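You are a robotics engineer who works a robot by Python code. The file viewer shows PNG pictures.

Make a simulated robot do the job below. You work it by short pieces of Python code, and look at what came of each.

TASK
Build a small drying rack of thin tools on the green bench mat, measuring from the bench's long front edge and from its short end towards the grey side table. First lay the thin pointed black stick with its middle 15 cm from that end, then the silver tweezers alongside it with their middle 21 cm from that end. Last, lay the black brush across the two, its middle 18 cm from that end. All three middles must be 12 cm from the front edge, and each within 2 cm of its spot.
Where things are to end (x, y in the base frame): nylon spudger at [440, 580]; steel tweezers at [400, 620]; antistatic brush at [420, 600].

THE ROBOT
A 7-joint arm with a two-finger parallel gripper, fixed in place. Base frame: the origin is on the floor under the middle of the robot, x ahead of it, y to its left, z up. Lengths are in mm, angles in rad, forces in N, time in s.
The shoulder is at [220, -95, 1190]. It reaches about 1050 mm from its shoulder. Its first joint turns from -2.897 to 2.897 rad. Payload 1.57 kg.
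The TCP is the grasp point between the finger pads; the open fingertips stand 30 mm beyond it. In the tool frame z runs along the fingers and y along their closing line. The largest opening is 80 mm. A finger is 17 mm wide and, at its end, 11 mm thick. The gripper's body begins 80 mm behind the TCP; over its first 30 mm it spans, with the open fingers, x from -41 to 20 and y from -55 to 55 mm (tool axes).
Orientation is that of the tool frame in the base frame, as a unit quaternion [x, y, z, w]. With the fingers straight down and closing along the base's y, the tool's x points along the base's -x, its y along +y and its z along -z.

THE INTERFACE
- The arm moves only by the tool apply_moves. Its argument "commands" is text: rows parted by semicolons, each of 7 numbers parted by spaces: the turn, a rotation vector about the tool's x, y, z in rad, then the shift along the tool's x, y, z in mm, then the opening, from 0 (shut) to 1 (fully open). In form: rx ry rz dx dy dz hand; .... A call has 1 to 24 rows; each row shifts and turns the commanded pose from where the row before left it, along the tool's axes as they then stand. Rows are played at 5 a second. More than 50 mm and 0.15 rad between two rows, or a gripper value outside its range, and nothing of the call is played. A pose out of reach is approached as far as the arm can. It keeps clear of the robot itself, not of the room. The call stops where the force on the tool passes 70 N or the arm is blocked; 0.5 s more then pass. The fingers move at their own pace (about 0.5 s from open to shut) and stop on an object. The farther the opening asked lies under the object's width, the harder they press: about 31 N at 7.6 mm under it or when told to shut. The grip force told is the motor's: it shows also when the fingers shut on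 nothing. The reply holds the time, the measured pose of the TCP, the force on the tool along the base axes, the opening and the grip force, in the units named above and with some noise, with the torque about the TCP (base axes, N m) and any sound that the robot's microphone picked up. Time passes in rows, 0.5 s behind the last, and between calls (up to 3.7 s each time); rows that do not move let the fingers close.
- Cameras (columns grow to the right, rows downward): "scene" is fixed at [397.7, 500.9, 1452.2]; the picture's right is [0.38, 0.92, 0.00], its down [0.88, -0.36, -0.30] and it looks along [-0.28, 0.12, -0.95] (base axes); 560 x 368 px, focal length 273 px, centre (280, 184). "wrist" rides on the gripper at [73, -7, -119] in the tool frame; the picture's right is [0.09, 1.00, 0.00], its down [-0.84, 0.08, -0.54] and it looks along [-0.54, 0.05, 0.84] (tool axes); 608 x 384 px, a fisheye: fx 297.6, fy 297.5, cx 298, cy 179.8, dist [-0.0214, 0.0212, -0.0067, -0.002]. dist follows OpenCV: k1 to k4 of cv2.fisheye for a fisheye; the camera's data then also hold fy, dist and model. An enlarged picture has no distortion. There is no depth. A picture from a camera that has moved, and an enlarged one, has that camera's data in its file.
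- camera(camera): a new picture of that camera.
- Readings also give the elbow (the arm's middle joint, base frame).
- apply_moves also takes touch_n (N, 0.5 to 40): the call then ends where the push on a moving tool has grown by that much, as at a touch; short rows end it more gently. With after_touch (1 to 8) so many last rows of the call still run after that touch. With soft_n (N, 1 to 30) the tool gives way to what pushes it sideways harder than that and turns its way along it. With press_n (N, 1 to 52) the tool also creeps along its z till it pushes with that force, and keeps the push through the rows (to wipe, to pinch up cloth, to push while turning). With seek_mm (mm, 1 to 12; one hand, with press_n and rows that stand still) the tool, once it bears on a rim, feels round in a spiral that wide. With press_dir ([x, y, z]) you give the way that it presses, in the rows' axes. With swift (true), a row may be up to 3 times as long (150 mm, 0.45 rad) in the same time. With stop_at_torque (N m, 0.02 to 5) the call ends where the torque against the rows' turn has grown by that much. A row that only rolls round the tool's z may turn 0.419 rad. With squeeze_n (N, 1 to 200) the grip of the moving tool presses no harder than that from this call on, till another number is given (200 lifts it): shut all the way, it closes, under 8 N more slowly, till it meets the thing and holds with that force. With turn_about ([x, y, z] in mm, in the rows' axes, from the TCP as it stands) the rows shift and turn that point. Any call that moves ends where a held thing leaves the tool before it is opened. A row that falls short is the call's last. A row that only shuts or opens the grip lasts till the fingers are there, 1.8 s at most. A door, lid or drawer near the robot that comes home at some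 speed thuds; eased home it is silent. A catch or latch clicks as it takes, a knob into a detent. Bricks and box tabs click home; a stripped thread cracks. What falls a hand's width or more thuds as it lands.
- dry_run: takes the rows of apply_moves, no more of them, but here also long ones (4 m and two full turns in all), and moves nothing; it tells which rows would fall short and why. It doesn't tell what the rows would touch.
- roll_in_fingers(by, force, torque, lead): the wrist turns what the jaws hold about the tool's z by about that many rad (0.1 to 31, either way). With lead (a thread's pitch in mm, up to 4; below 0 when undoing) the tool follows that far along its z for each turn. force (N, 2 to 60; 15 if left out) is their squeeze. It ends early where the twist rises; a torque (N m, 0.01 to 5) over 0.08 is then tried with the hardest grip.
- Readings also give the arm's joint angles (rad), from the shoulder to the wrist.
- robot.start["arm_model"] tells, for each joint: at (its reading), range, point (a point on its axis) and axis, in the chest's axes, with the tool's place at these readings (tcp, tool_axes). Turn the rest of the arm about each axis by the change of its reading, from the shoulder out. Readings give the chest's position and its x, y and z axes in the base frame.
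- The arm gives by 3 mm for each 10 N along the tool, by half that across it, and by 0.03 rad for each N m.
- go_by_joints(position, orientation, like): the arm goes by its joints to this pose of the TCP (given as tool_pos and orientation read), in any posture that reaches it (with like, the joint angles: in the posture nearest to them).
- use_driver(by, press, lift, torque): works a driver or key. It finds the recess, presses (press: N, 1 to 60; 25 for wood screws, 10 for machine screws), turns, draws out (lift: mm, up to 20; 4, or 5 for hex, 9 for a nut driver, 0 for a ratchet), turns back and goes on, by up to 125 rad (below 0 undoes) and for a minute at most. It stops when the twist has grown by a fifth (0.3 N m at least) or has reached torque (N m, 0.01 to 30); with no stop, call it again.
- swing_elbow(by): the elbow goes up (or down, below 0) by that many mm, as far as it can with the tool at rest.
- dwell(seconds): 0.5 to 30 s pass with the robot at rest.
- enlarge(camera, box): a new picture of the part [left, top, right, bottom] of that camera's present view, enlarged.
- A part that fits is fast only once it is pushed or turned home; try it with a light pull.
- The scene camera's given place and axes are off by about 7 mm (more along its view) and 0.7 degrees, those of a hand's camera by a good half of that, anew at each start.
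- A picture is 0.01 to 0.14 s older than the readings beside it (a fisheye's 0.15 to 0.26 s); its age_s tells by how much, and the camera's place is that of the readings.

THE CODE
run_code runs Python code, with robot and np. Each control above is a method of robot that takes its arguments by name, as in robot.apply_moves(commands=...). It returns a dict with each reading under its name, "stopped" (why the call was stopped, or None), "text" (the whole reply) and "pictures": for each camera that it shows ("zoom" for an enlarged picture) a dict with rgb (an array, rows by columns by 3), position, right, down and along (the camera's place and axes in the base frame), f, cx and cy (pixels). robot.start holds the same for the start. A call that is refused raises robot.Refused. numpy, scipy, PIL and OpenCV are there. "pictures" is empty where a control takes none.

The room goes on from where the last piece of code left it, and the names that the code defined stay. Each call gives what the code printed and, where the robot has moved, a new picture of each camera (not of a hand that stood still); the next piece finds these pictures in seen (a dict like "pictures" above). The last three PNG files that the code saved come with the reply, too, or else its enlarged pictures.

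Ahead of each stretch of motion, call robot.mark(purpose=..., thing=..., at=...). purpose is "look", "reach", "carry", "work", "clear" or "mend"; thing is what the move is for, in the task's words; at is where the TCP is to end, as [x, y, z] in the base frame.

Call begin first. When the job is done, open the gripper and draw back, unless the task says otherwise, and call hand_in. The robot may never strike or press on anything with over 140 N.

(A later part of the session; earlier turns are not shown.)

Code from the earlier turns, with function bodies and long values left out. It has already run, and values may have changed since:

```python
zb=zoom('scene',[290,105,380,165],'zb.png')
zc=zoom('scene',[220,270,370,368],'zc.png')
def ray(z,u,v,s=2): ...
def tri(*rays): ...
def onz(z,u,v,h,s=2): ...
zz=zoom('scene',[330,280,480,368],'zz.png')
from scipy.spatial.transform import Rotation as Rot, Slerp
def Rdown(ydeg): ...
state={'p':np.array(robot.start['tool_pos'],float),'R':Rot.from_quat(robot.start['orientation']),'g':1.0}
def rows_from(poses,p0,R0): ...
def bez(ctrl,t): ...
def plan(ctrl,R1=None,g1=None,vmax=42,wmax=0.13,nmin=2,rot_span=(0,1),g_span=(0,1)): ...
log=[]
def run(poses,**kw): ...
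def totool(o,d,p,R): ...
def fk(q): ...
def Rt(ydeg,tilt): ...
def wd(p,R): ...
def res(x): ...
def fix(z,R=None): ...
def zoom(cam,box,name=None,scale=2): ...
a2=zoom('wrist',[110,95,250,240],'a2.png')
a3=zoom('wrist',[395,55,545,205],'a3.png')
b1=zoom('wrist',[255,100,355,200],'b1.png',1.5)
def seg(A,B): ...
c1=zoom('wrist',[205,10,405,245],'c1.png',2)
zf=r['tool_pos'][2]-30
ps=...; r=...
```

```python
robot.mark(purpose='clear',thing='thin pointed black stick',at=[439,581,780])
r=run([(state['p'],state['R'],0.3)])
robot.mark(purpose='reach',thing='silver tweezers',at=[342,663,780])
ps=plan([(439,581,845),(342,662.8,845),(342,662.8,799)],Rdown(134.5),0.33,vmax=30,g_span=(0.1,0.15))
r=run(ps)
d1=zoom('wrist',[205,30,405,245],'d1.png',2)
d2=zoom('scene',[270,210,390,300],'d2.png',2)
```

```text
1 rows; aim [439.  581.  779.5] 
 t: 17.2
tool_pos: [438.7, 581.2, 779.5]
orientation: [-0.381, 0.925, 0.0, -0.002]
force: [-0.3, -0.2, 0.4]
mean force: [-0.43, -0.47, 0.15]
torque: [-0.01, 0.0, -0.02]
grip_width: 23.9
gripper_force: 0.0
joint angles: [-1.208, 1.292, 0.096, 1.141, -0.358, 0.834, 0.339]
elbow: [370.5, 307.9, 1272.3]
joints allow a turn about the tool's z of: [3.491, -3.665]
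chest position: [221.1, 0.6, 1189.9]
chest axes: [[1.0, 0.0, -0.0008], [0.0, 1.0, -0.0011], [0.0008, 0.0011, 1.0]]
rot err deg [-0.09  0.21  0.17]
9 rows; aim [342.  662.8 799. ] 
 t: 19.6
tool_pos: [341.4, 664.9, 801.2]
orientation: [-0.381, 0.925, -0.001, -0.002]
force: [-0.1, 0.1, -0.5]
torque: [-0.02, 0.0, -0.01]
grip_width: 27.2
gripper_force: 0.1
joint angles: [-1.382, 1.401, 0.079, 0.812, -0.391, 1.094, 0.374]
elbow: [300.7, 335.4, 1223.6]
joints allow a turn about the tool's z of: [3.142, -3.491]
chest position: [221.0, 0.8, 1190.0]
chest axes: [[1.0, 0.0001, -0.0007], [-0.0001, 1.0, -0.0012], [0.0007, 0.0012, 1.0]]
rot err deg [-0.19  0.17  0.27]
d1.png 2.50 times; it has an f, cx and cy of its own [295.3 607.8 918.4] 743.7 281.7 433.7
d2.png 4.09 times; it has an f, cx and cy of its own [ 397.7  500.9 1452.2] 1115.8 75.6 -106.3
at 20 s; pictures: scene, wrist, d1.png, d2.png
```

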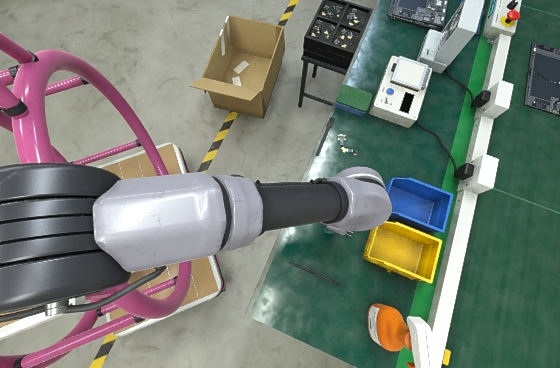

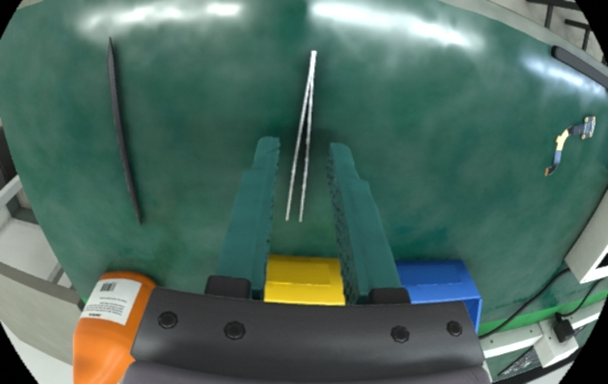

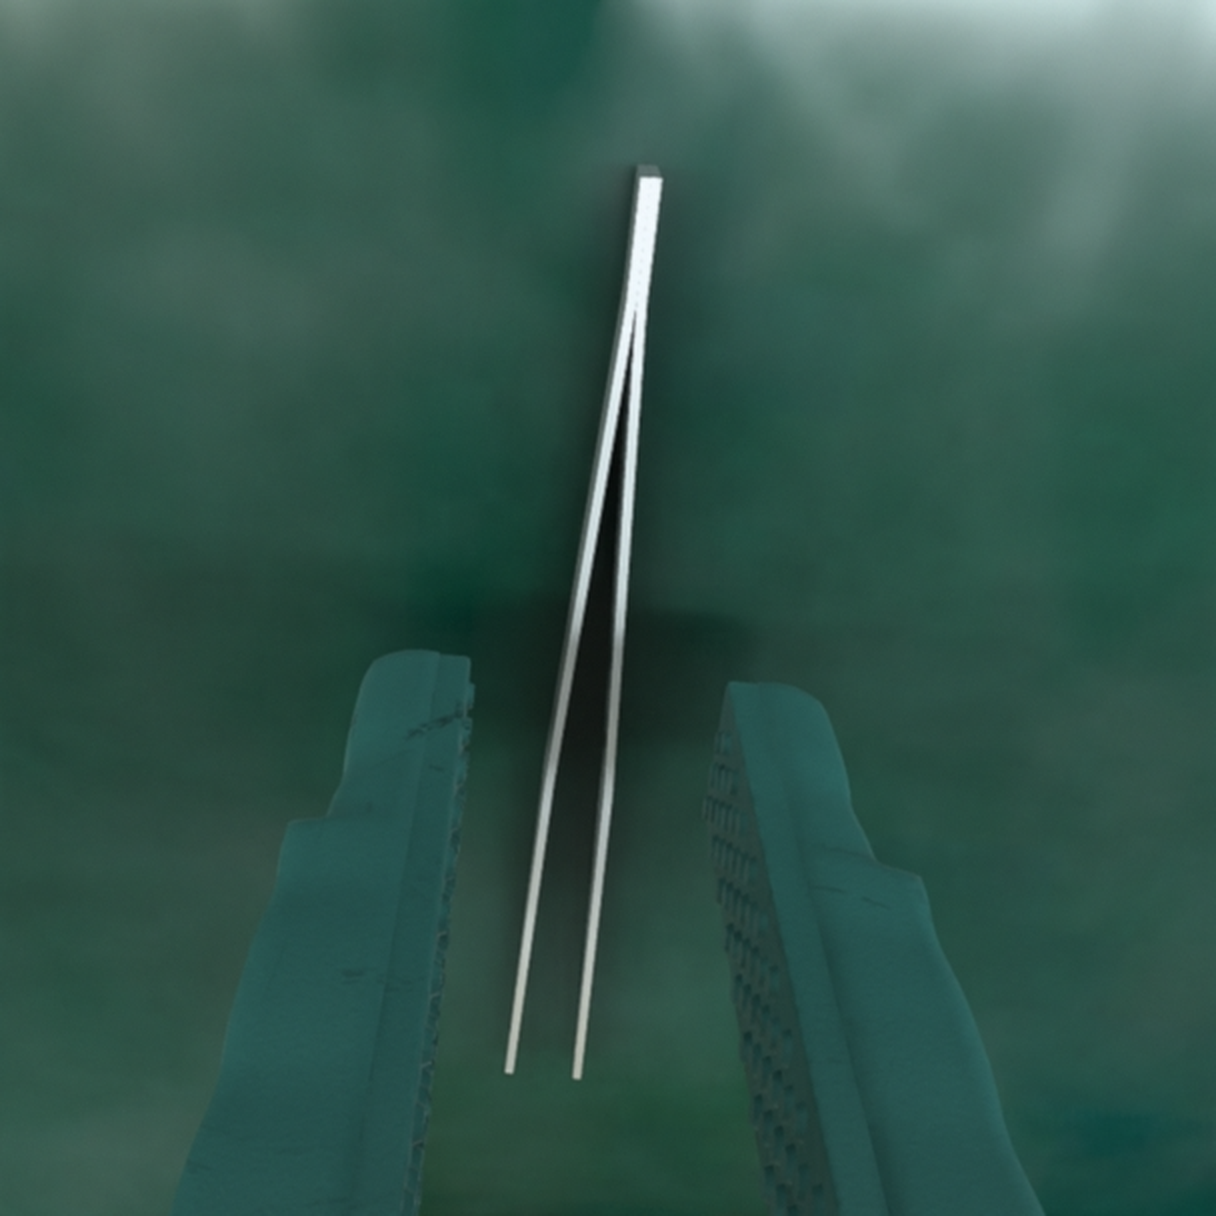

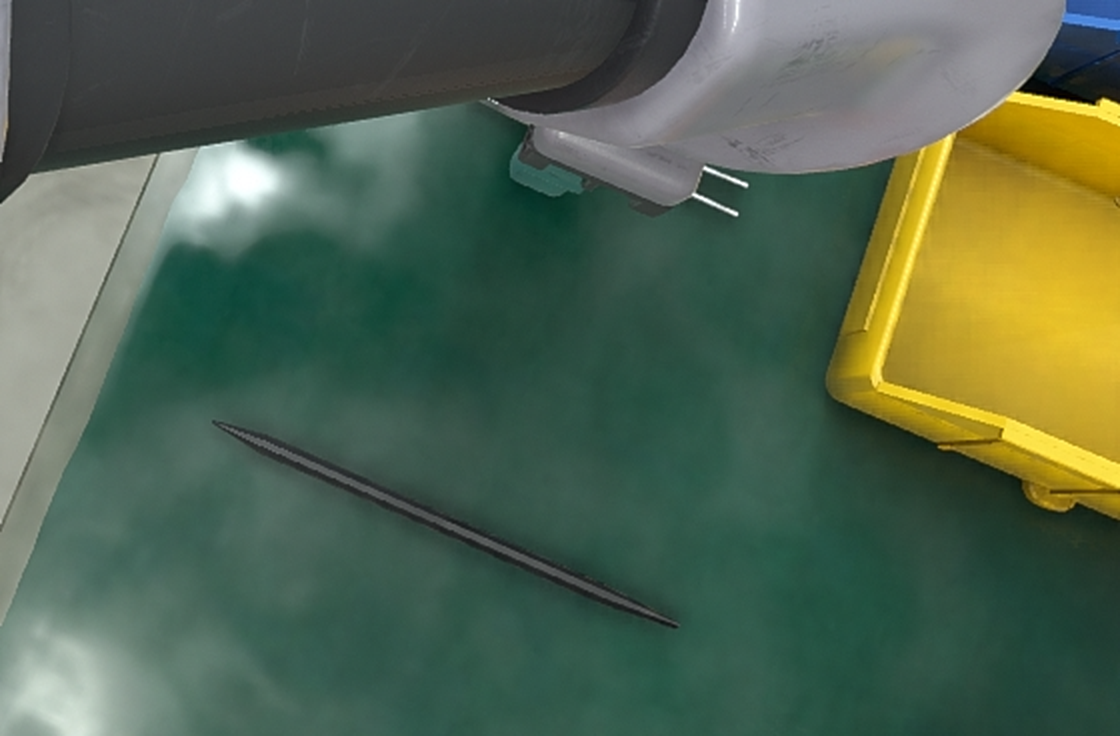

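```python
H=749
c=onz(zc,185,337,H); ul=onz(zb,462,180,H)-c; ul/=np.linalg.norm(ul); us=onz(zc,1000,722,H)-c; us/=np.linalg.norm(us)
def bench(p): return np.array([(p-c)@ul,(p-c)@us])
A,B=onz(d2,212,422,752),onz(d2,679,626,752);seg(A,B);print('stick on bench',bench((A+B)/2))
seg(onz(d1,651,178,758),(onz(d1,509,1073,754)+onz(d1,577,1079,754))/2)
zf=d1['raw'][2]-118.4-30
print('finger mid',(onz(d1,470,659,zf)+onz(d1,704,810,zf))/2)
```

```text
[385.11 525.8  752.  ] [490.67 630.35 752.  ] mid [437.89 578.08 752.  ] len 148.6 ang 44.72
stick on bench [149.65 120.76]
[304.54 623.47 758.  ] [388.53 706.11 754.  ] mid [346.54 664.79 756.  ] len 117.9 ang 44.54
finger mid [343.96 662.   770.  ]
at 20 s; pictures: none, as the robot has not moved
```

```python
ps=plan([(342,662.9,780.2)],None,0.33,vmax=5)
r=run(ps,touch_n=4)
r=run([(state['p'],state['R'],0.0)],squeeze_n=10)
d3=zoom('wrist',[205,30,405,245],'d3.png',1.5)
```

```text
6 rows; aim [342.  662.9 780.2] 
 t: 21.3
tool_pos: [340.6, 663.2, 781.2]
orientation: [-0.381, 0.925, -0.001, -0.002]
force: [-0.3, -0.4, 0.9]
torque: [-0.01, -0.01, 0.01]
grip_width: 27.2
gripper_force: 0.0
joint angles: [-1.384, 1.44, 0.079, 0.78, -0.389, 1.087, 0.375]
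elbow: [300.1, 336.3, 1205.9]
joints allow a turn about the tool's z of: [2.967, -3.491]
chest position: [220.9, 0.7, 1190.0]
chest axes: [[1.0, 0.0, -0.0007], [0.0, 1.0, -0.0012], [0.0007, 0.0012, 1.0]]
rot err deg [-0.19  0.17  0.27]
1 rows; aim [342.  662.9 780.2] 
 t: 23.3
tool_pos: [341.0, 664.1, 780.9]
orientation: [-0.381, 0.925, 0.001, -0.001]
force: [1.0, 0.1, 2.4]
mean force: [0.25, -0.26, 0.34]
torque: [0.04, -0.02, -0.05]
grip_width: 2.9
gripper_force: 10.1
joint angles: [-1.384, 1.436, 0.079, 0.785, -0.387, 1.08, 0.379]
elbow: [297.8, 334.3, 1209.8]
joints allow a turn about the tool's z of: [2.967, -3.491]
chest position: [220.9, 0.6, 1190.0]
chest axes: [[1.0, 0.0, -0.0007], [0.0, 1.0, -0.0011], [0.0007, 0.0011, 1.0]]
rot err deg [0.06 0.15 0.27]
d3.png 2.50 times; it has an f, cx and cy of its own [294.3 608.  900.3] 743.7 281.7 433.7
at 23 s; pictures: scene, wrist, d3.png
```

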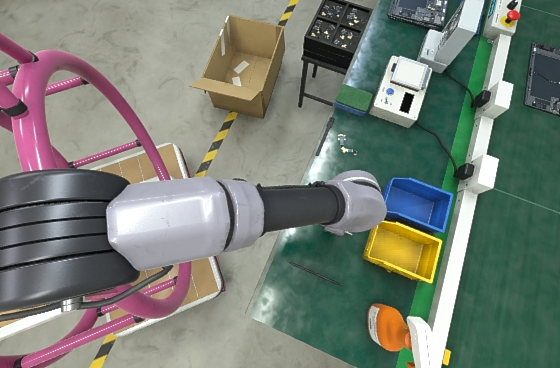

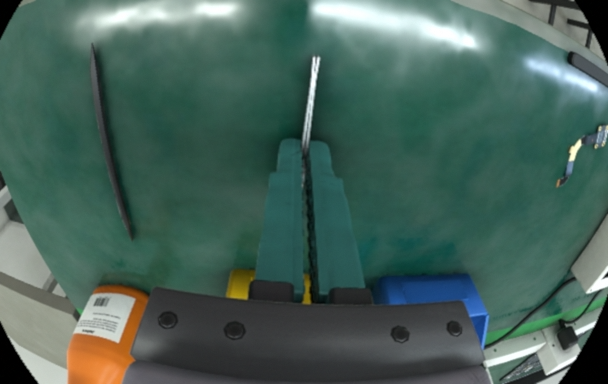

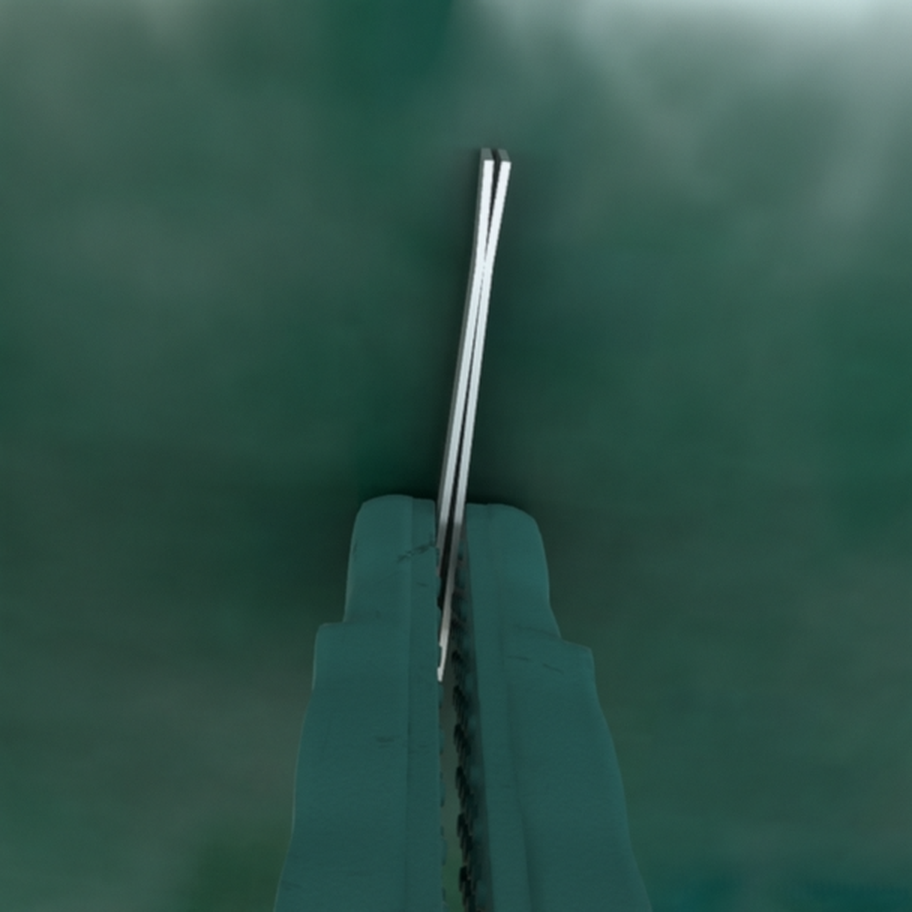

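```python
robot.mark(purpose='carry',thing='silver tweezers',at=[395,621,780])
ps=plan([(342,662.9,820),(395,621,820),(395,621,785)],Rdown(134.5),0.0,vmax=18)
r=run(ps)
if not r['stopped'] and r['grip_width']>1.5:
    ps=[(np.array([395,621,z]),state['R'],0.0) for z in (783.2,781.8,780.8,780.0)]
    r=run(ps,touch_n=3)
d4=zoom('wrist',[205,30,405,245],'d4.png',1.5)
d5=zoom('scene',[290,105,380,165],'d5.png',2)
```

```text
8 rows; aim [395. 621. 785.] 
 t: 25.3
tool_pos: [394.0, 623.8, 786.5]
orientation: [-0.381, 0.925, 0.0, -0.002]
force: [0.5, -0.1, 0.3]
torque: [-0.04, 0.03, 0.01]
grip_width: 2.9
gripper_force: 10.1
joint angles: [-1.292, 1.337, 0.087, 1.004, -0.363, 0.937, 0.361]
elbow: [337.2, 322.3, 1253.8]
joints allow a turn about the tool's z of: [3.316, -3.665]
chest position: [221.0, 0.7, 1190.0]
chest axes: [[1.0, -0.0001, -0.0008], [0.0, 1.0, -0.0012], [0.0008, 0.0012, 1.0]]
rot err deg [-0.09  0.21  0.27]
4 rows; aim [395. 621. 780.] 
 t: 26.4
tool_pos: [394.6, 622.2, 781.0]
orientation: [-0.381, 0.925, 0.0, -0.002]
force: [1.4, -0.2, 1.7]
torque: [-0.05, 0.0, 0.03]
grip_width: 2.9
gripper_force: 10.3
joint angles: [-1.292, 1.346, 0.087, 0.998, -0.363, 0.934, 0.361]
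elbow: [338.2, 323.9, 1245.6]
joints allow a turn about the tool's z of: [3.316, -3.665]
chest position: [221.0, 0.6, 1190.0]
chest axes: [[1.0, 0.0, -0.0008], [0.0, 1.0, -0.0011], [0.0008, 0.0011, 1.0]]
rot err deg [-0.09  0.21  0.27]
d4.png 2.50 times; it has an f, cx and cy of its own [346.9 565.1 900.5] 743.7 281.7 433.7
d5.png 6.13 times; it has an f, cx and cy of its own [ 397.7  500.9 1452.2] 1673.7 -57.3 484.5
at 26 s; pictures: scene, wrist, d4.png, d5.png
```

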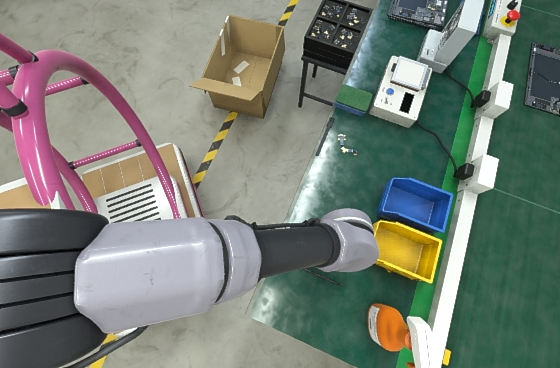

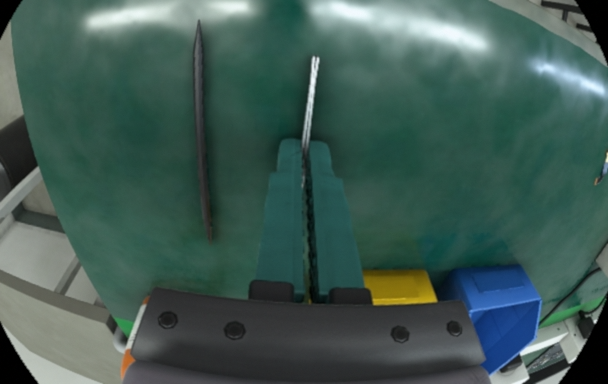

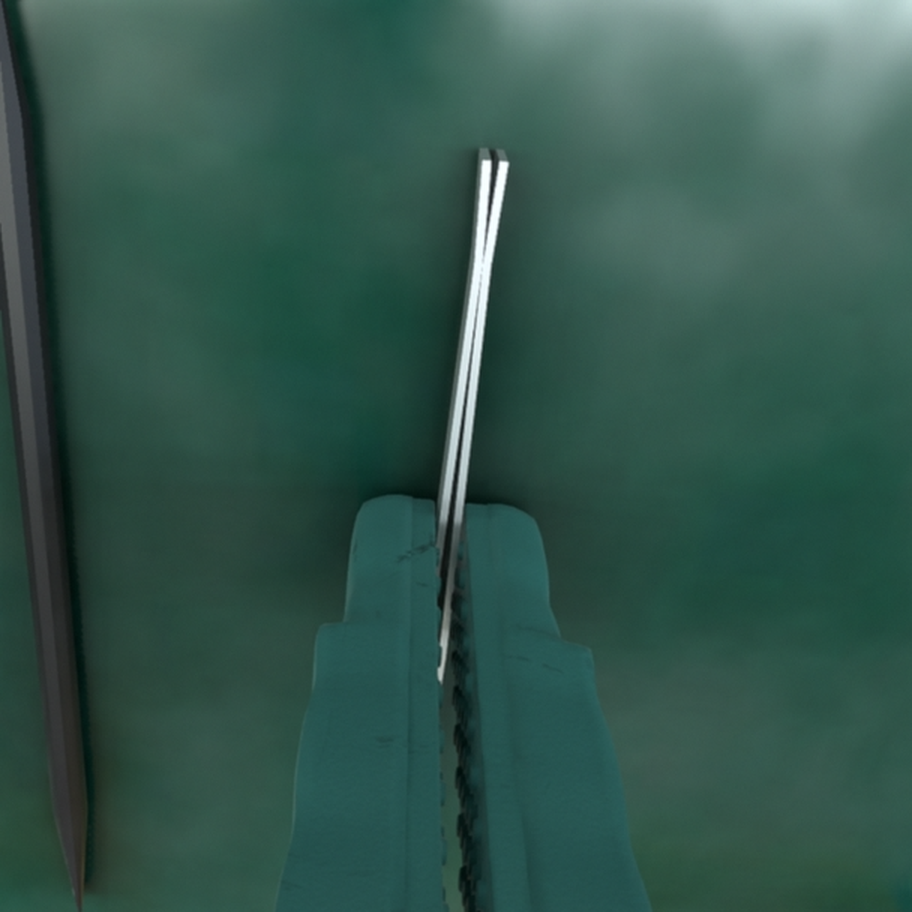

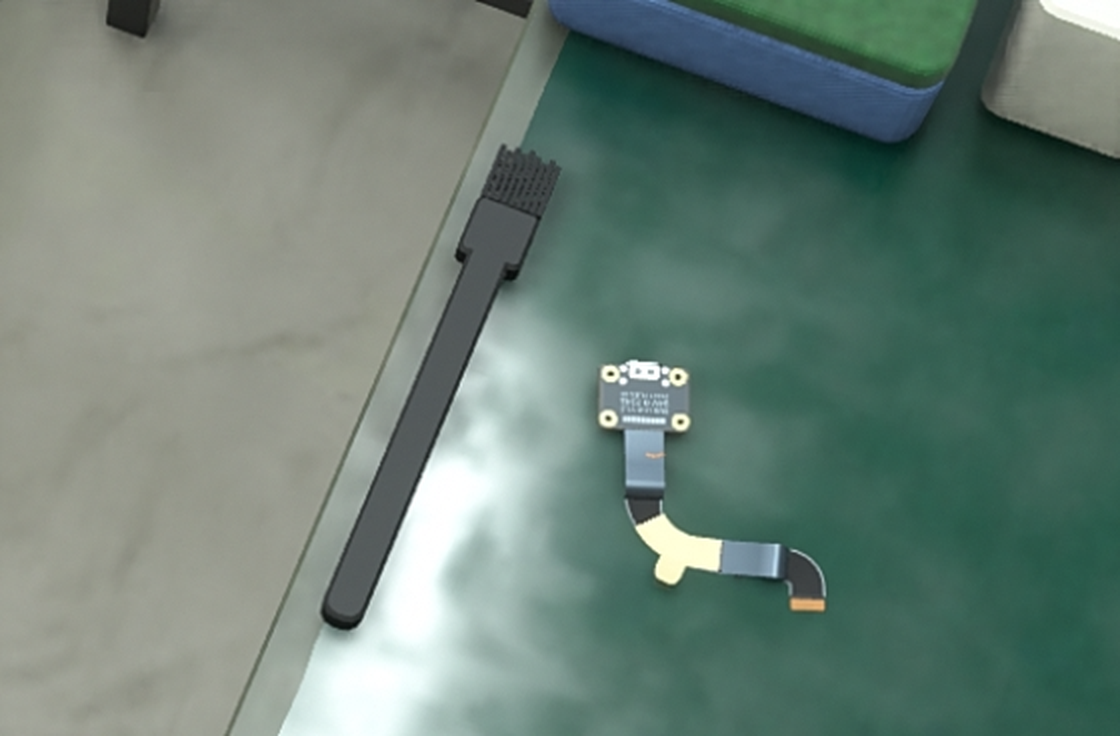

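```python
print('scene');seg(onz(zb,338,621,755),onz(zb,532,152,754))
print('wrist');seg(onz(a3,100,418,755),onz(a3,1005,508,754))
print('handle edges',bench(onz(a3,300,392,755)),bench(onz(a3,290,472,755)),bench(onz(a3,760,440,755)),bench(onz(a3,730,519,755)))
# thickness from a vertical edge at the head's shoulder
bot=onz(a3,741,530,749)
for h in (754,755,756,757): print(h,onz(a3,768,538,h)-bot)
bot=onz(a2,606,164,749)
for h in (757,758,759,760): print('tw',h,onz(a2,569,193,h)-bot)
print('bottle',onz(zz,285,400,760),[onz(zz,575,370,h) for h in (950,1000,1030)],[onz(zz,640,730,h) for h in (950,1000,1030)])
Rb=Rt(44.8,23); mid=np.array([110.6,760.5,0])
pb=mid-ul*8; pb[2]=781
hov=pb+np.array([0,0,22])
ps=plan([(395,621,885),hov+np.array([20,-20,85]),hov],Rb,0.36,vmax=40,rot_span=(0.08,0.88))
print(len(ps),robot.dry_run(commands=rows_from(ps+[(pb,Rb,0.36)],state['p'],state['R']))['text'], wd(pb,Rb))
print(robot.dry_run(commands=rows_from([ps[3],ps[10],ps[-1],(pb,Rb,0.36),(pb+[0,0,40],Rb,0.36),(np.array([423,596,790.]),Rt(44.6,26.5),0.36)],state['p'],state['R']))['text'])
```

```text
scene
[155.89 711.09 755.  ] [ 63.39 804.48 754.  ] mid [109.64 757.79 754.5 ] len 131.5 ang 134.73
wrist
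[152.79 715.   755.  ] [ 60.57 808.09 754.  ] mid [106.68 761.54 754.5 ] len 131.0 ang 134.73
handle edges [472.95   8.45] [475.67  18.62] [537.88   8.46] [539.76  18.97]
754 [-0.18 -0.18  5.  ]
755 [ 0.32 -0.97  6.  ]
756 [ 0.82 -1.77  7.  ]
757 [ 1.33 -2.56  8.  ]
tw 757 [ 0.7  -0.11  8.  ]
tw 758 [ 0.12 -0.04  9.  ]
tw 759 [-0.47  0.02 10.  ]
tw 760 [-1.05  0.08 11.  ]
bottle [580.47 643.93 760.  ] [array([549.63, 667.46, 950.  ]), array([ 534.5 ,  650.87, 1000.  ]), array([ 525.43,  640.93, 1030.  ])] [array([615.54, 644.69, 950.  ]), array([ 593.85,  630.38, 1000.  ]), array([ 580.84,  621.79, 1030.  ])]
23 every row is in reach 814.7969426233086
every row is in reach
at 26 s; pictures: scene, wrist
```

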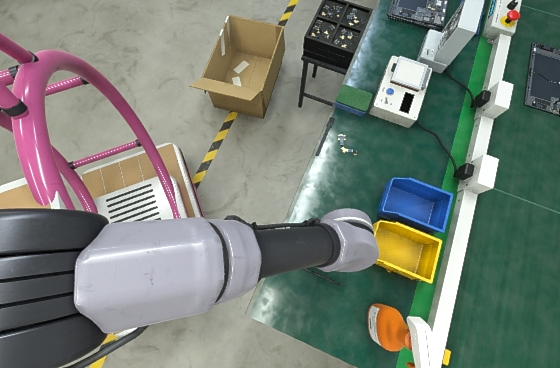

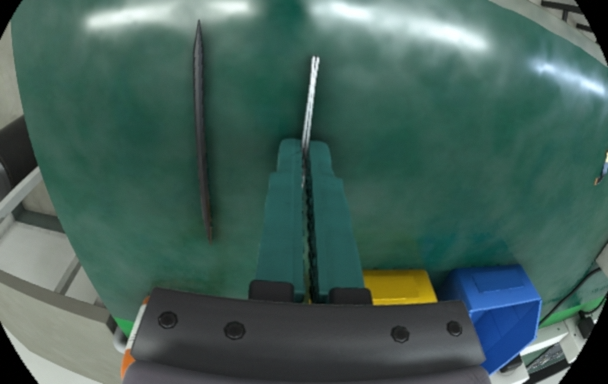

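```python
robot.mark(purpose='clear',thing='silver tweezers',at=[395,621,780])
r=run([(state['p'],state['R'],g) for g in (0.08,0.16,0.29)])
mid=np.array([109.3,761.0,0]); pb=mid-ul*8; pb[2]=780.5; hov=pb+np.array([0,0,20])
robot.mark(purpose='reach',thing='black brush',at=[round(float(x),1) for x in pb])
ps=plan([(395,621,885),hov+np.array([20,-20,85]),hov],Rb,0.29,vmax=42,wmax=0.14,rot_span=(0.07,0.92))
r=run(ps)
g1=zoom('wrist',[205,20,405,245],'g1.png',2)
g2=zoom('scene',[270,220,380,300],'g2.png',2)
```

```text
3 rows; aim [395. 621. 780.] 
 t: 27.6
tool_pos: [395.7, 622.4, 780.5]
orientation: [-0.381, 0.925, -0.001, -0.003]
force: [0.2, -0.1, 0.0]
mean force: [0.13, 0.01, 0.4]
torque: [0.02, 0.02, -0.02]
grip_width: 23.0
gripper_force: 0.1
joint angles: [-1.292, 1.351, 0.087, 0.993, -0.363, 0.941, 0.358]
elbow: [334.1, 322.1, 1246.7]
joints allow a turn about the tool's z of: [3.316, -3.665]
chest position: [221.0, 0.7, 1190.0]
chest axes: [[1.0, 0.0, -0.0008], [0.0, 1.0, -0.0011], [0.0008, 0.0011, 1.0]]
rot err deg [-0.24  0.27  0.27]
20 rows; aim [114.92 755.3  800.5 ] 
 t: 32.0
tool_pos: [113.2, 755.8, 801.4]
orientation: [0.376, 0.905, 0.075, -0.184]
force: [-0.1, -0.8, 0.0]
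torque: [0.01, 0.0, -0.01]
grip_width: 23.0
gripper_force: 0.1
joint angles: [-1.644, 1.52, -0.058, 0.585, 0.216, 0.902, 1.913]
elbow: [190.7, 340.2, 1171.8]
joints allow a turn about the tool's z of: [1.222, -5.236]
chest position: [220.8, 0.8, 1190.0]
chest axes: [[1.0, 0.0, -0.0006], [0.0, 1.0, -0.0013], [0.0006, 0.0013, 1.0]]
rot err deg [-0.16  0.05  0.11]
g1.png 2.36 times; it has an f, cx and cy of its own [ 93.7 765.6 939.5] 702.2 282.7 443.4
g2.png 4.60 times; it has an f, cx and cy of its own [ 397.7  500.9 1452.2] 1255.3 73.0 -165.6
at 32 s; pictures: scene, wrist, g1.png, g2.png
```

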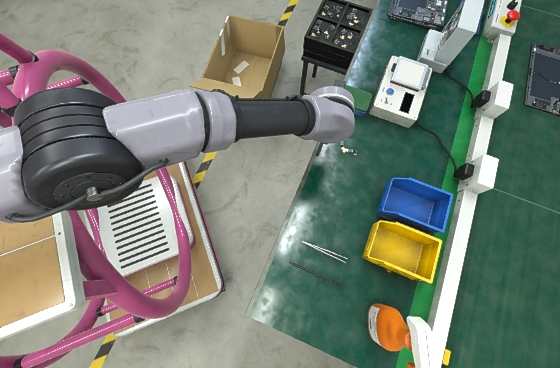

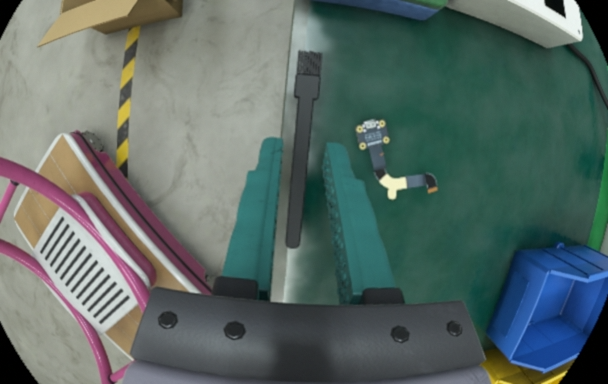

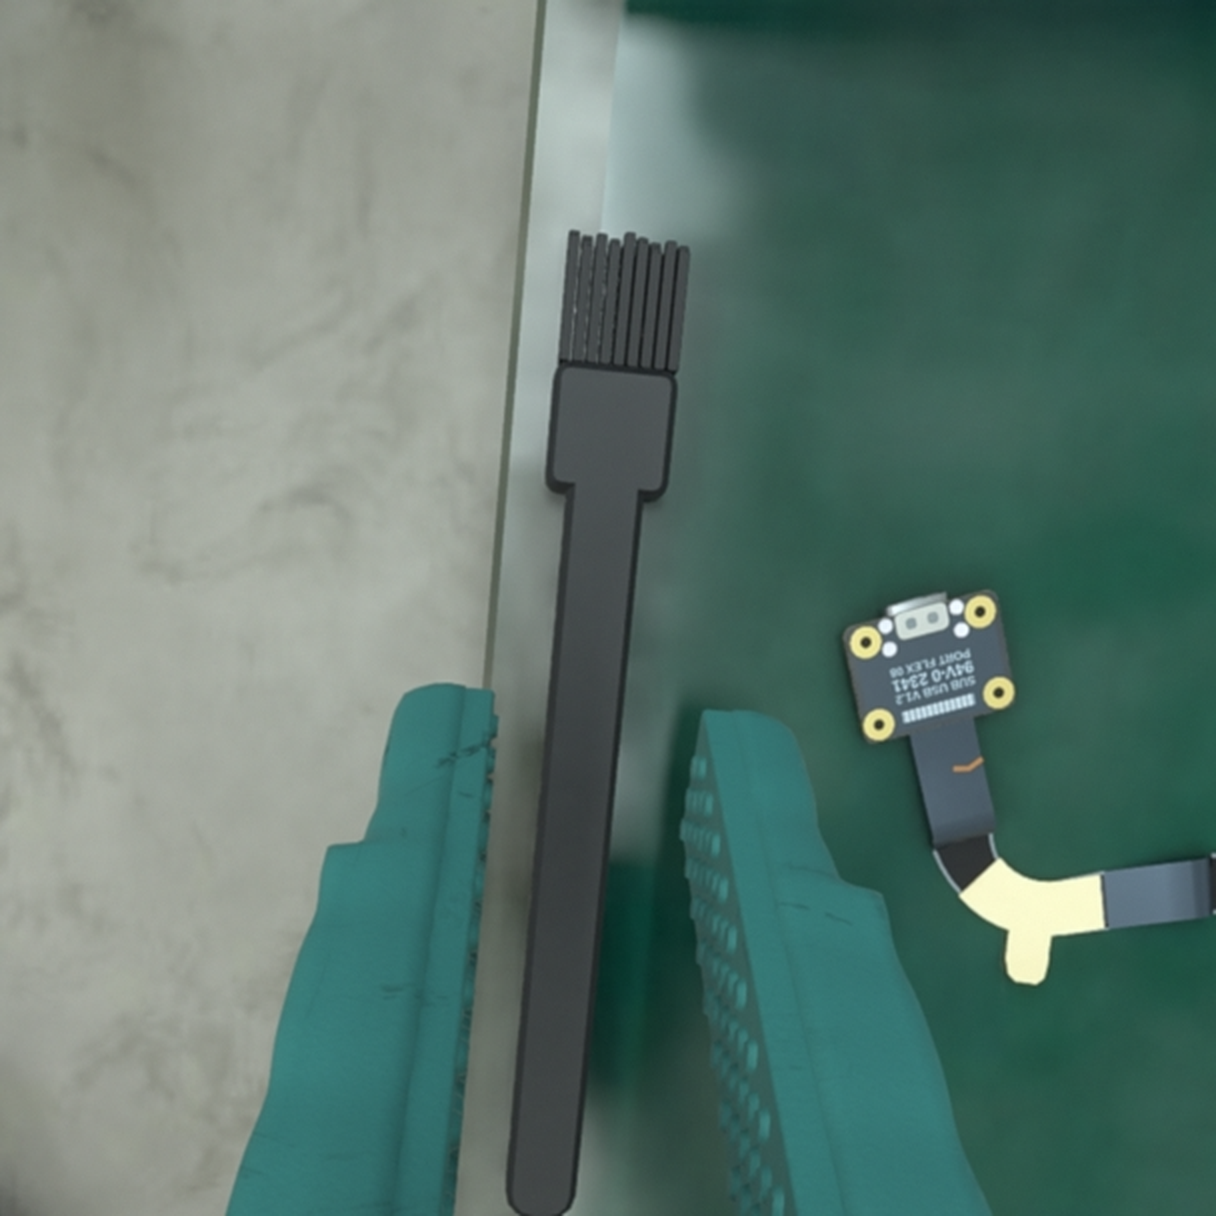

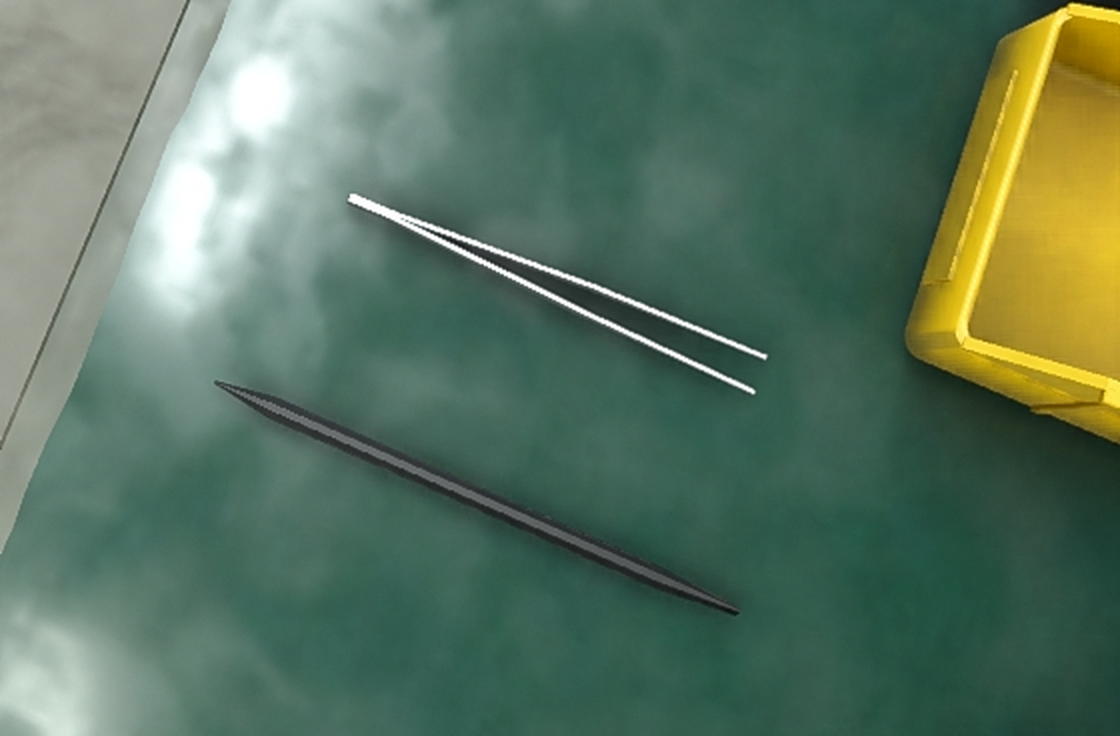

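```python
A,B=onz(g2,215,382,752),onz(g2,739,612,752);print('stick',(A+B)/2,bench((A+B)/2))
A,B=onz(g2,350,198,758),(onz(g2,767,357,754)+onz(g2,755,392,754))/2;print('tw',(A+B)/2,bench((A+B)/2))
A,B=onz(g1,539,1219,754),onz(g1,630,236,753.5);seg(A,B);print('brush',bench((A+B)/2))
Rm=Rot.from_quat(r['orientation']); pm=g1['raw']-Rm.apply([73.1,-4.65,-118.3]);print(pm)
for u,v in((494,692),(704,712),(682,835)):
    o,d=totool(*ray(g1,u,v),pm,Rm);t=o+d*(30-o[2])/d[2];w=pm+Rm.apply(t);print(t,w,bench(w))
```

```text
stick [437.79 578.11 752.  ] [149.75 120.71]
tw [396.88 620.21 756.  ] [208.45 121.2 ]
[149.4  715.06 754.  ] [ 58.69 807.06 753.5 ] mid [104.05 761.06 753.75] len 129.2 ang 134.59
brush [514.36  11.91]
[111.74 753.58 802.06]
[  7.83 -11.95  30.  ] [ 89.89 758.48 777.51] [522.46   0.02]
[ 7.55 12.15 30.  ] [107.14 775.31 777.34] [522.34  24.13]
[-8.89 11.9  30.  ] [117.64 764.39 770.93] [507.19  23.92]
at 32 s; pictures: none, as the robot has not moved
```

```python
pg=pb+ul*2; pg[2]=780.0
ps=plan([pg+[0,0,2.5]],None,0.29,vmax=5)
ps=ps[:-1]+[(pg+[0,0,dz],Rb,0.29) for dz in (2,0.9,0)]
print(robot.dry_run(commands=rows_from(ps,state['p'],state['R']))['text'])
r=run(ps,touch_n=3)
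if r['stopped']:
    state['p']=np.array([pg[0],pg[1],r['tool_pos'][2]]);state['R']=Rb
    r=run([(state['p']+[0,0,0.6],Rb,0.29),(state['p']+[0,0,0.6],Rb,0.0)],squeeze_n=16)
else:
    r=run([(state['p'],state['R'],0.0)],squeeze_n=16)
g3=zoom('wrist',[205,20,405,275],'g3.png',1.5)
```

```text
every row is in reach
8 rows; aim [113.51 756.73 780.  ] 
 t: 33.9
tool_pos: [112.6, 756.4, 782.6]
orientation: [0.375, 0.905, 0.076, -0.185]
force: [-0.1, 0.1, 0.4]
torque: [0.0, -0.01, -0.01]
grip_width: 23.0
gripper_force: 0.1
joint angles: [-1.644, 1.588, -0.066, 0.49, 0.208, 0.93, 1.92]
elbow: [190.0, 338.2, 1142.4]
joints allow a turn about the tool's z of: [1.222, -5.236]
chest position: [220.8, 0.8, 1190.0]
chest axes: [[1.0, 0.0, -0.0006], [0.0, 1.0, -0.0013], [0.0006, 0.0013, 1.0]]
rot err deg [0.01 0.1  0.2 ]
1 rows; aim [113.51 756.73 780.  ] 
 t: 35.0
tool_pos: [112.6, 757.6, 782.6]
orientation: [0.375, 0.905, 0.074, -0.185]
force: [-1.1, -0.9, 1.3]
mean force: [-0.1, -0.02, 0.16]
torque: [0.0, -0.02, -0.03]
grip_width: 8.8
gripper_force: 15.3
joint angles: [-1.642, 1.592, -0.066, 0.48, 0.206, 0.942, 1.918]
elbow: [189.8, 338.2, 1144.2]
joints allow a turn about the tool's z of: [1.222, -5.236]
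chest position: [220.8, 0.8, 1190.0]
chest axes: [[1.0, 0.0, -0.0006], [0.0, 1.0, -0.0012], [0.0006, 0.0012, 1.0]]
rot err deg [-0.2   0.19  0.24]
g3.png 2.08 times; it has an f, cx and cy of its own [ 93.8 768.4 920.2] 620.0 285.1 391.5
at 35 s; pictures: scene, wrist, g3.png
```

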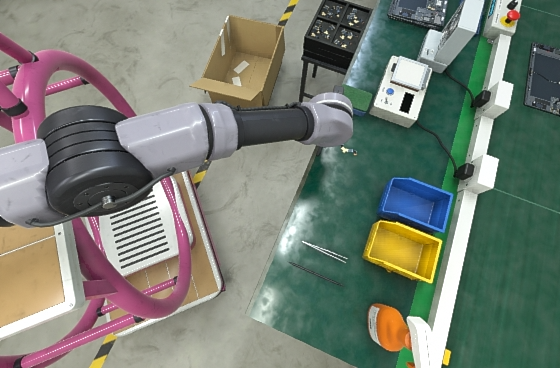

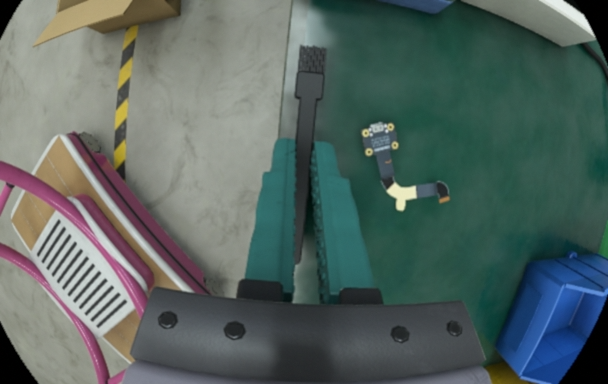

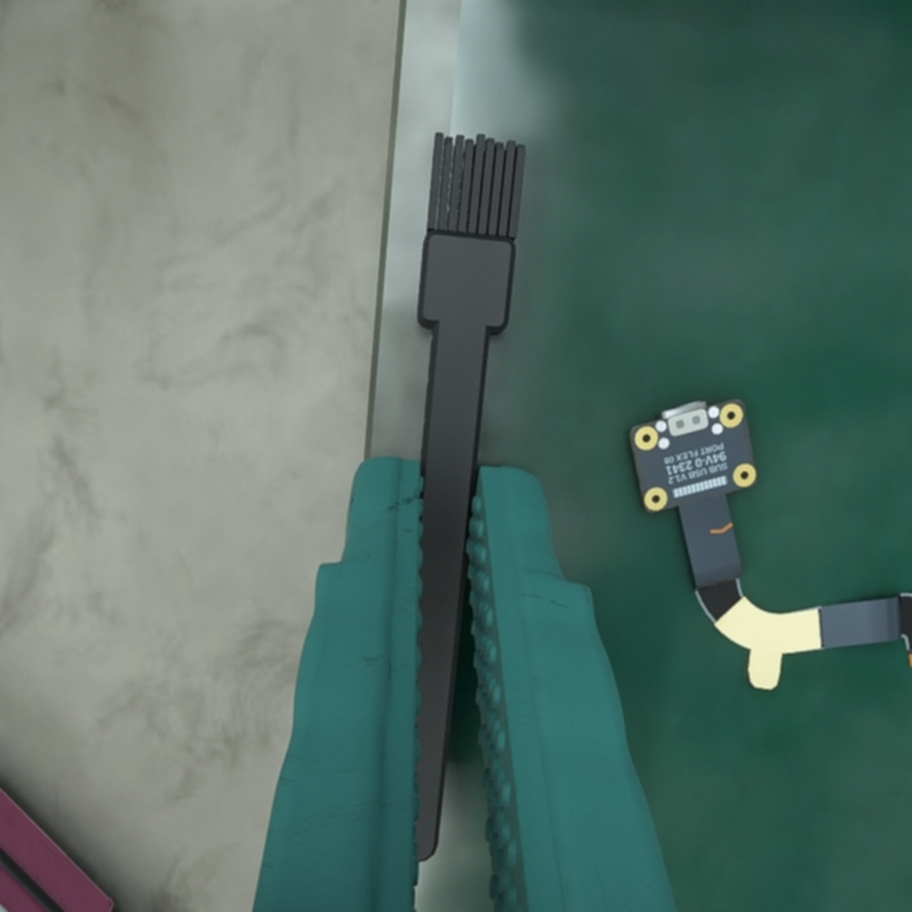

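```python
g4=zoom('wrist',[275,130,335,190],'g4.png',2)
g5=zoom('scene',[305,125,355,165],'g5.png',2)
print(fk(r['joint angles'])[0], [ (l['tool_pos'][2], round(fk(l['joint angles'])[0][2],1)) for l in log])
```

```text
g4.png 7.62 times; it has an f, cx and cy of its own [ 93.8 768.4 920.2] 2268.1 249.1 457.8
g5.png 9.20 times; it has an f, cx and cy of its own [ 397.7  500.9 1452.2] 2510.6 -180.0 542.8
[112.91 756.07 784.52] [(835.3, np.float64(836.4)), (786.3, np.float64(788.3)), (779.1, np.float64(782.2)), (795.8, np.float64(799.2)), (780.2, np.float64(782.6)), (780.6, np.float64(782.6)), (786.2, np.float64(787.5)), (780.0, np.float64(782.5)), (779.5, np.float64(781.6)), (801.2, np.float64(801.6)), (781.2, np.float64(782.2)), (780.9, np.float64(783.7)), (786.5, np.float64(788.8)), (781.0, np.float64(784.0)), (780.5, np.float64(781.9)), (801.4, np.float64(803.9)), (782.6, np.float64(784.1)), (782.6, np.float64(784.5))]
at 35 s; pictures: g4.png, g5.png
```

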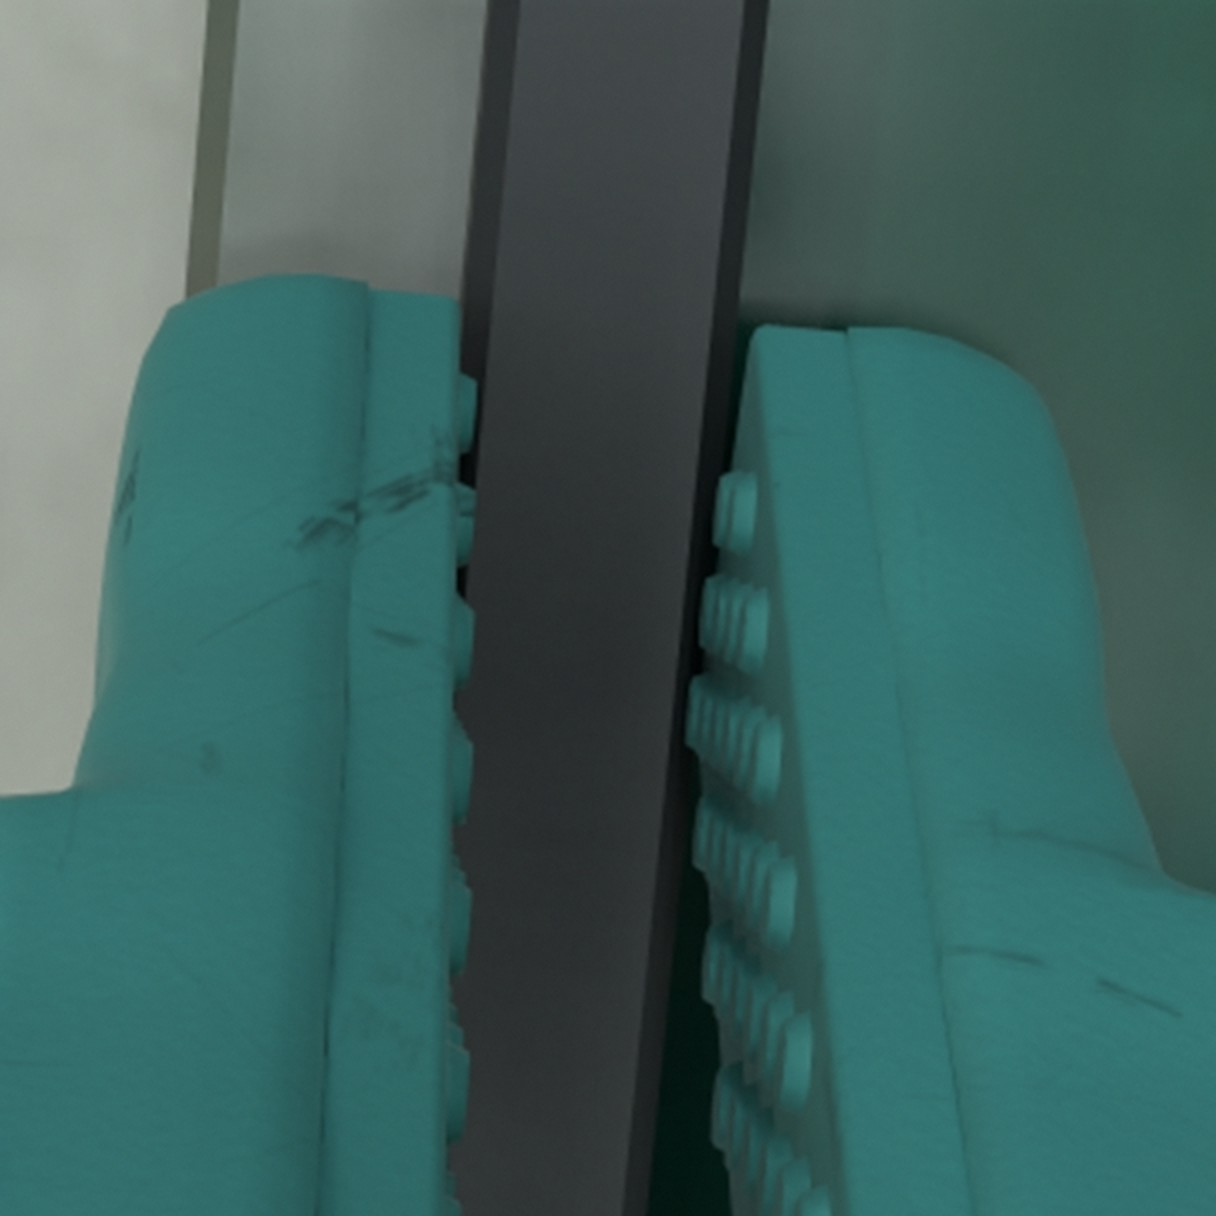

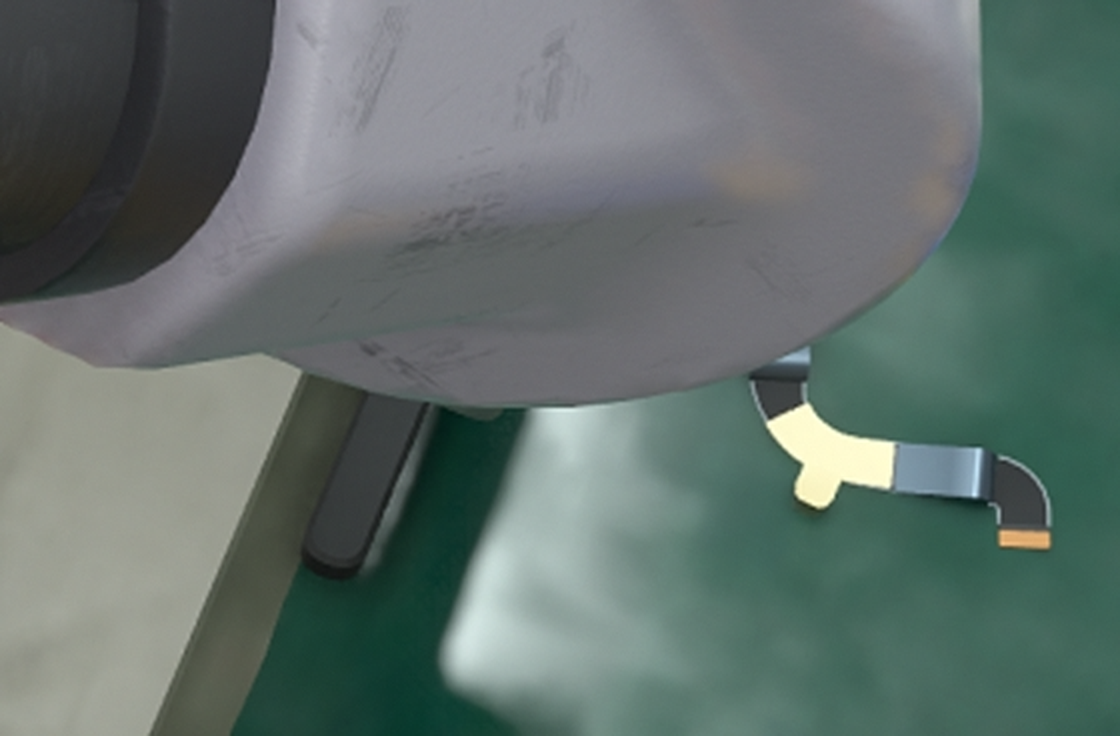

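```python
robot.mark(purpose='mend',thing='black brush',at=[113,757,780])
r=run([(state['p'],Rb,0.19)])
ps=[(pg-[0,0,dz],Rb,0.19) for dz in (0.8,1.6,2.3,2.9)]
r=run(ps,touch_n=2.5)
```

```text
1 rows; aim [113.51 756.73 780.  ] 
 t: 35.8
tool_pos: [112.7, 757.4, 782.2]
orientation: [0.376, 0.905, 0.075, -0.185]
force: [0.1, 0.5, -0.6]
mean force: [0.01, -0.17, 0.11]
torque: [0.02, 0.01, 0.02]
grip_width: 15.0
gripper_force: 0.1
joint angles: [-1.644, 1.588, -0.065, 0.49, 0.208, 0.932, 1.92]
elbow: [190.3, 337.4, 1141.0]
joints allow a turn about the tool's z of: [1.222, -5.236]
chest position: [220.8, 0.8, 1190.0]
chest axes: [[1.0, 0.0, -0.0006], [0.0, 1.0, -0.0013], [0.0006, 0.0013, 1.0]]
rot err deg [-0.12  0.16  0.12]
4 rows; aim [113.51 756.73 777.1 ] 
 t: 36.9
tool_pos: [114.0, 758.7, 780.8]
orientation: [0.376, 0.905, 0.075, -0.185]
force: [0.4, -0.9, 1.2]
torque: [0.01, 0.03, -0.03]
grip_width: 15.0
gripper_force: 0.1
joint angles: [-1.644, 1.592, -0.065, 0.485, 0.208, 0.934, 1.92]
elbow: [188.0, 336.9, 1139.6]
joints allow a turn about the tool's z of: [1.222, -5.236]
chest position: [220.8, 0.7, 1190.0]
chest axes: [[1.0, 0.0, -0.0006], [0.0, 1.0, -0.0012], [0.0006, 0.0012, 1.0]]
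stopped in row 3: the force on the tool changed by as much as was asked; the commanded pose now lies on the row's line, as far along as the tool got
rot err deg [-0.12  0.16  0.12]
at 37 s; pictures: scene, wrist
```

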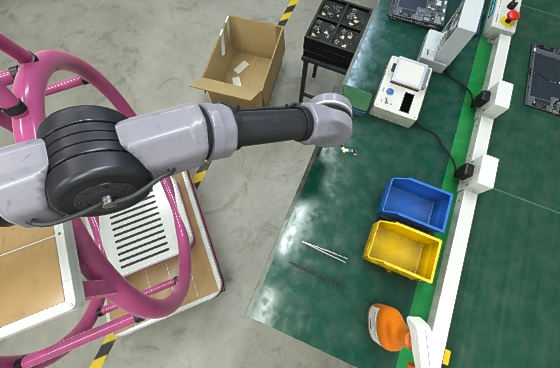

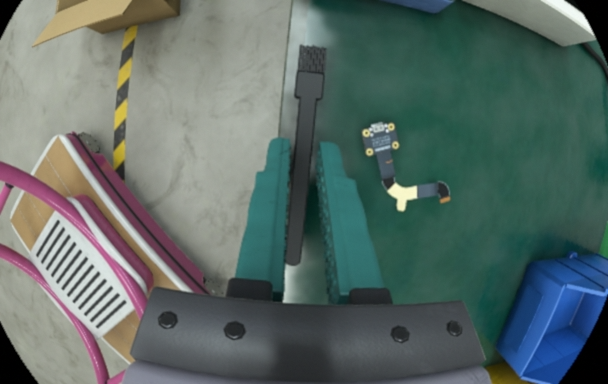

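```python
state['p']=np.array([pg[0],pg[1],781.2]);state['R']=Rb
r=run([(state['p'],Rb,0.0)],squeeze_n=16)
g6=zoom('wrist',[205,20,405,275],'g6.png',1.5)
if r['grip_width']>7:
    Rp=Rt(44.7,26); pt=np.array([425.4,595.5,787.5])
    robot.mark(purpose='carry',thing='black brush',at=[425.4,595.5,787.5])
    ps=plan([state['p']+[8,2,85],pt+[0,0,85],pt+[0,0,9]],Rp,0.0,vmax=32)
    r=run(ps)
    h1=zoom('wrist',[205,20,405,275],'h1.png',1.5)
    h2=zoom('wrist',[160,20,460,280],'h2.png',2)
```

```text
1 rows; aim [113.51 756.73 781.2 ] 
 t: 37.7
tool_pos: [114.2, 758.8, 780.8]
orientation: [0.375, 0.905, 0.074, -0.185]
force: [0.4, 0.0, 0.7]
mean force: [-0.09, 0.11, 1.14]
torque: [-0.01, -0.01, 0.04]
grip_width: 8.8
gripper_force: 15.8
joint angles: [-1.642, 1.593, -0.066, 0.48, 0.208, 0.939, 1.918]
elbow: [190.8, 337.0, 1142.0]
joints allow a turn about the tool's z of: [1.222, -5.236]
chest position: [220.8, 0.8, 1190.0]
chest axes: [[1.0, 0.0, -0.0006], [0.0, 1.0, -0.0012], [0.0006, 0.0012, 1.0]]
rot err deg [-0.2   0.19  0.24]
g6.png 2.08 times; it has an f, cx and cy of its own [ 93.8 768.3 918.8] 620.0 285.1 391.5
18 rows; aim [425.4 595.5 796.5] 
 t: 41.8
tool_pos: [424.2, 597.2, 795.8]
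orientation: [0.374, 0.899, 0.086, -0.211]
force: [0.5, 1.2, 0.3]
torque: [-0.02, 0.05, -0.04]
grip_width: 8.7
gripper_force: 16.2
joint angles: [-1.03, 1.255, 0.215, 1.292, 0.333, 0.593, 1.306]
elbow: [431.8, 272.8, 1286.7]
joints allow a turn about the tool's z of: [2.269, -5.236]
chest position: [221.1, 0.4, 1189.9]
chest axes: [[1.0, -0.0001, -0.0009], [0.0001, 1.0, -0.001], [0.0009, 0.001, 1.0]]
rot err deg [0.11 0.37 0.17]
h1.png 2.08 times; it has an f, cx and cy of its own [411.2 601.  933.8] 620.0 285.1 391.5
h2.png 1.63 times; it has an f, cx and cy of its own [411.2 601.  933.8] 483.8 273.9 373.0
at 42 s; pictures: scene, wrist, g6.png, h1.png, h2.png
```

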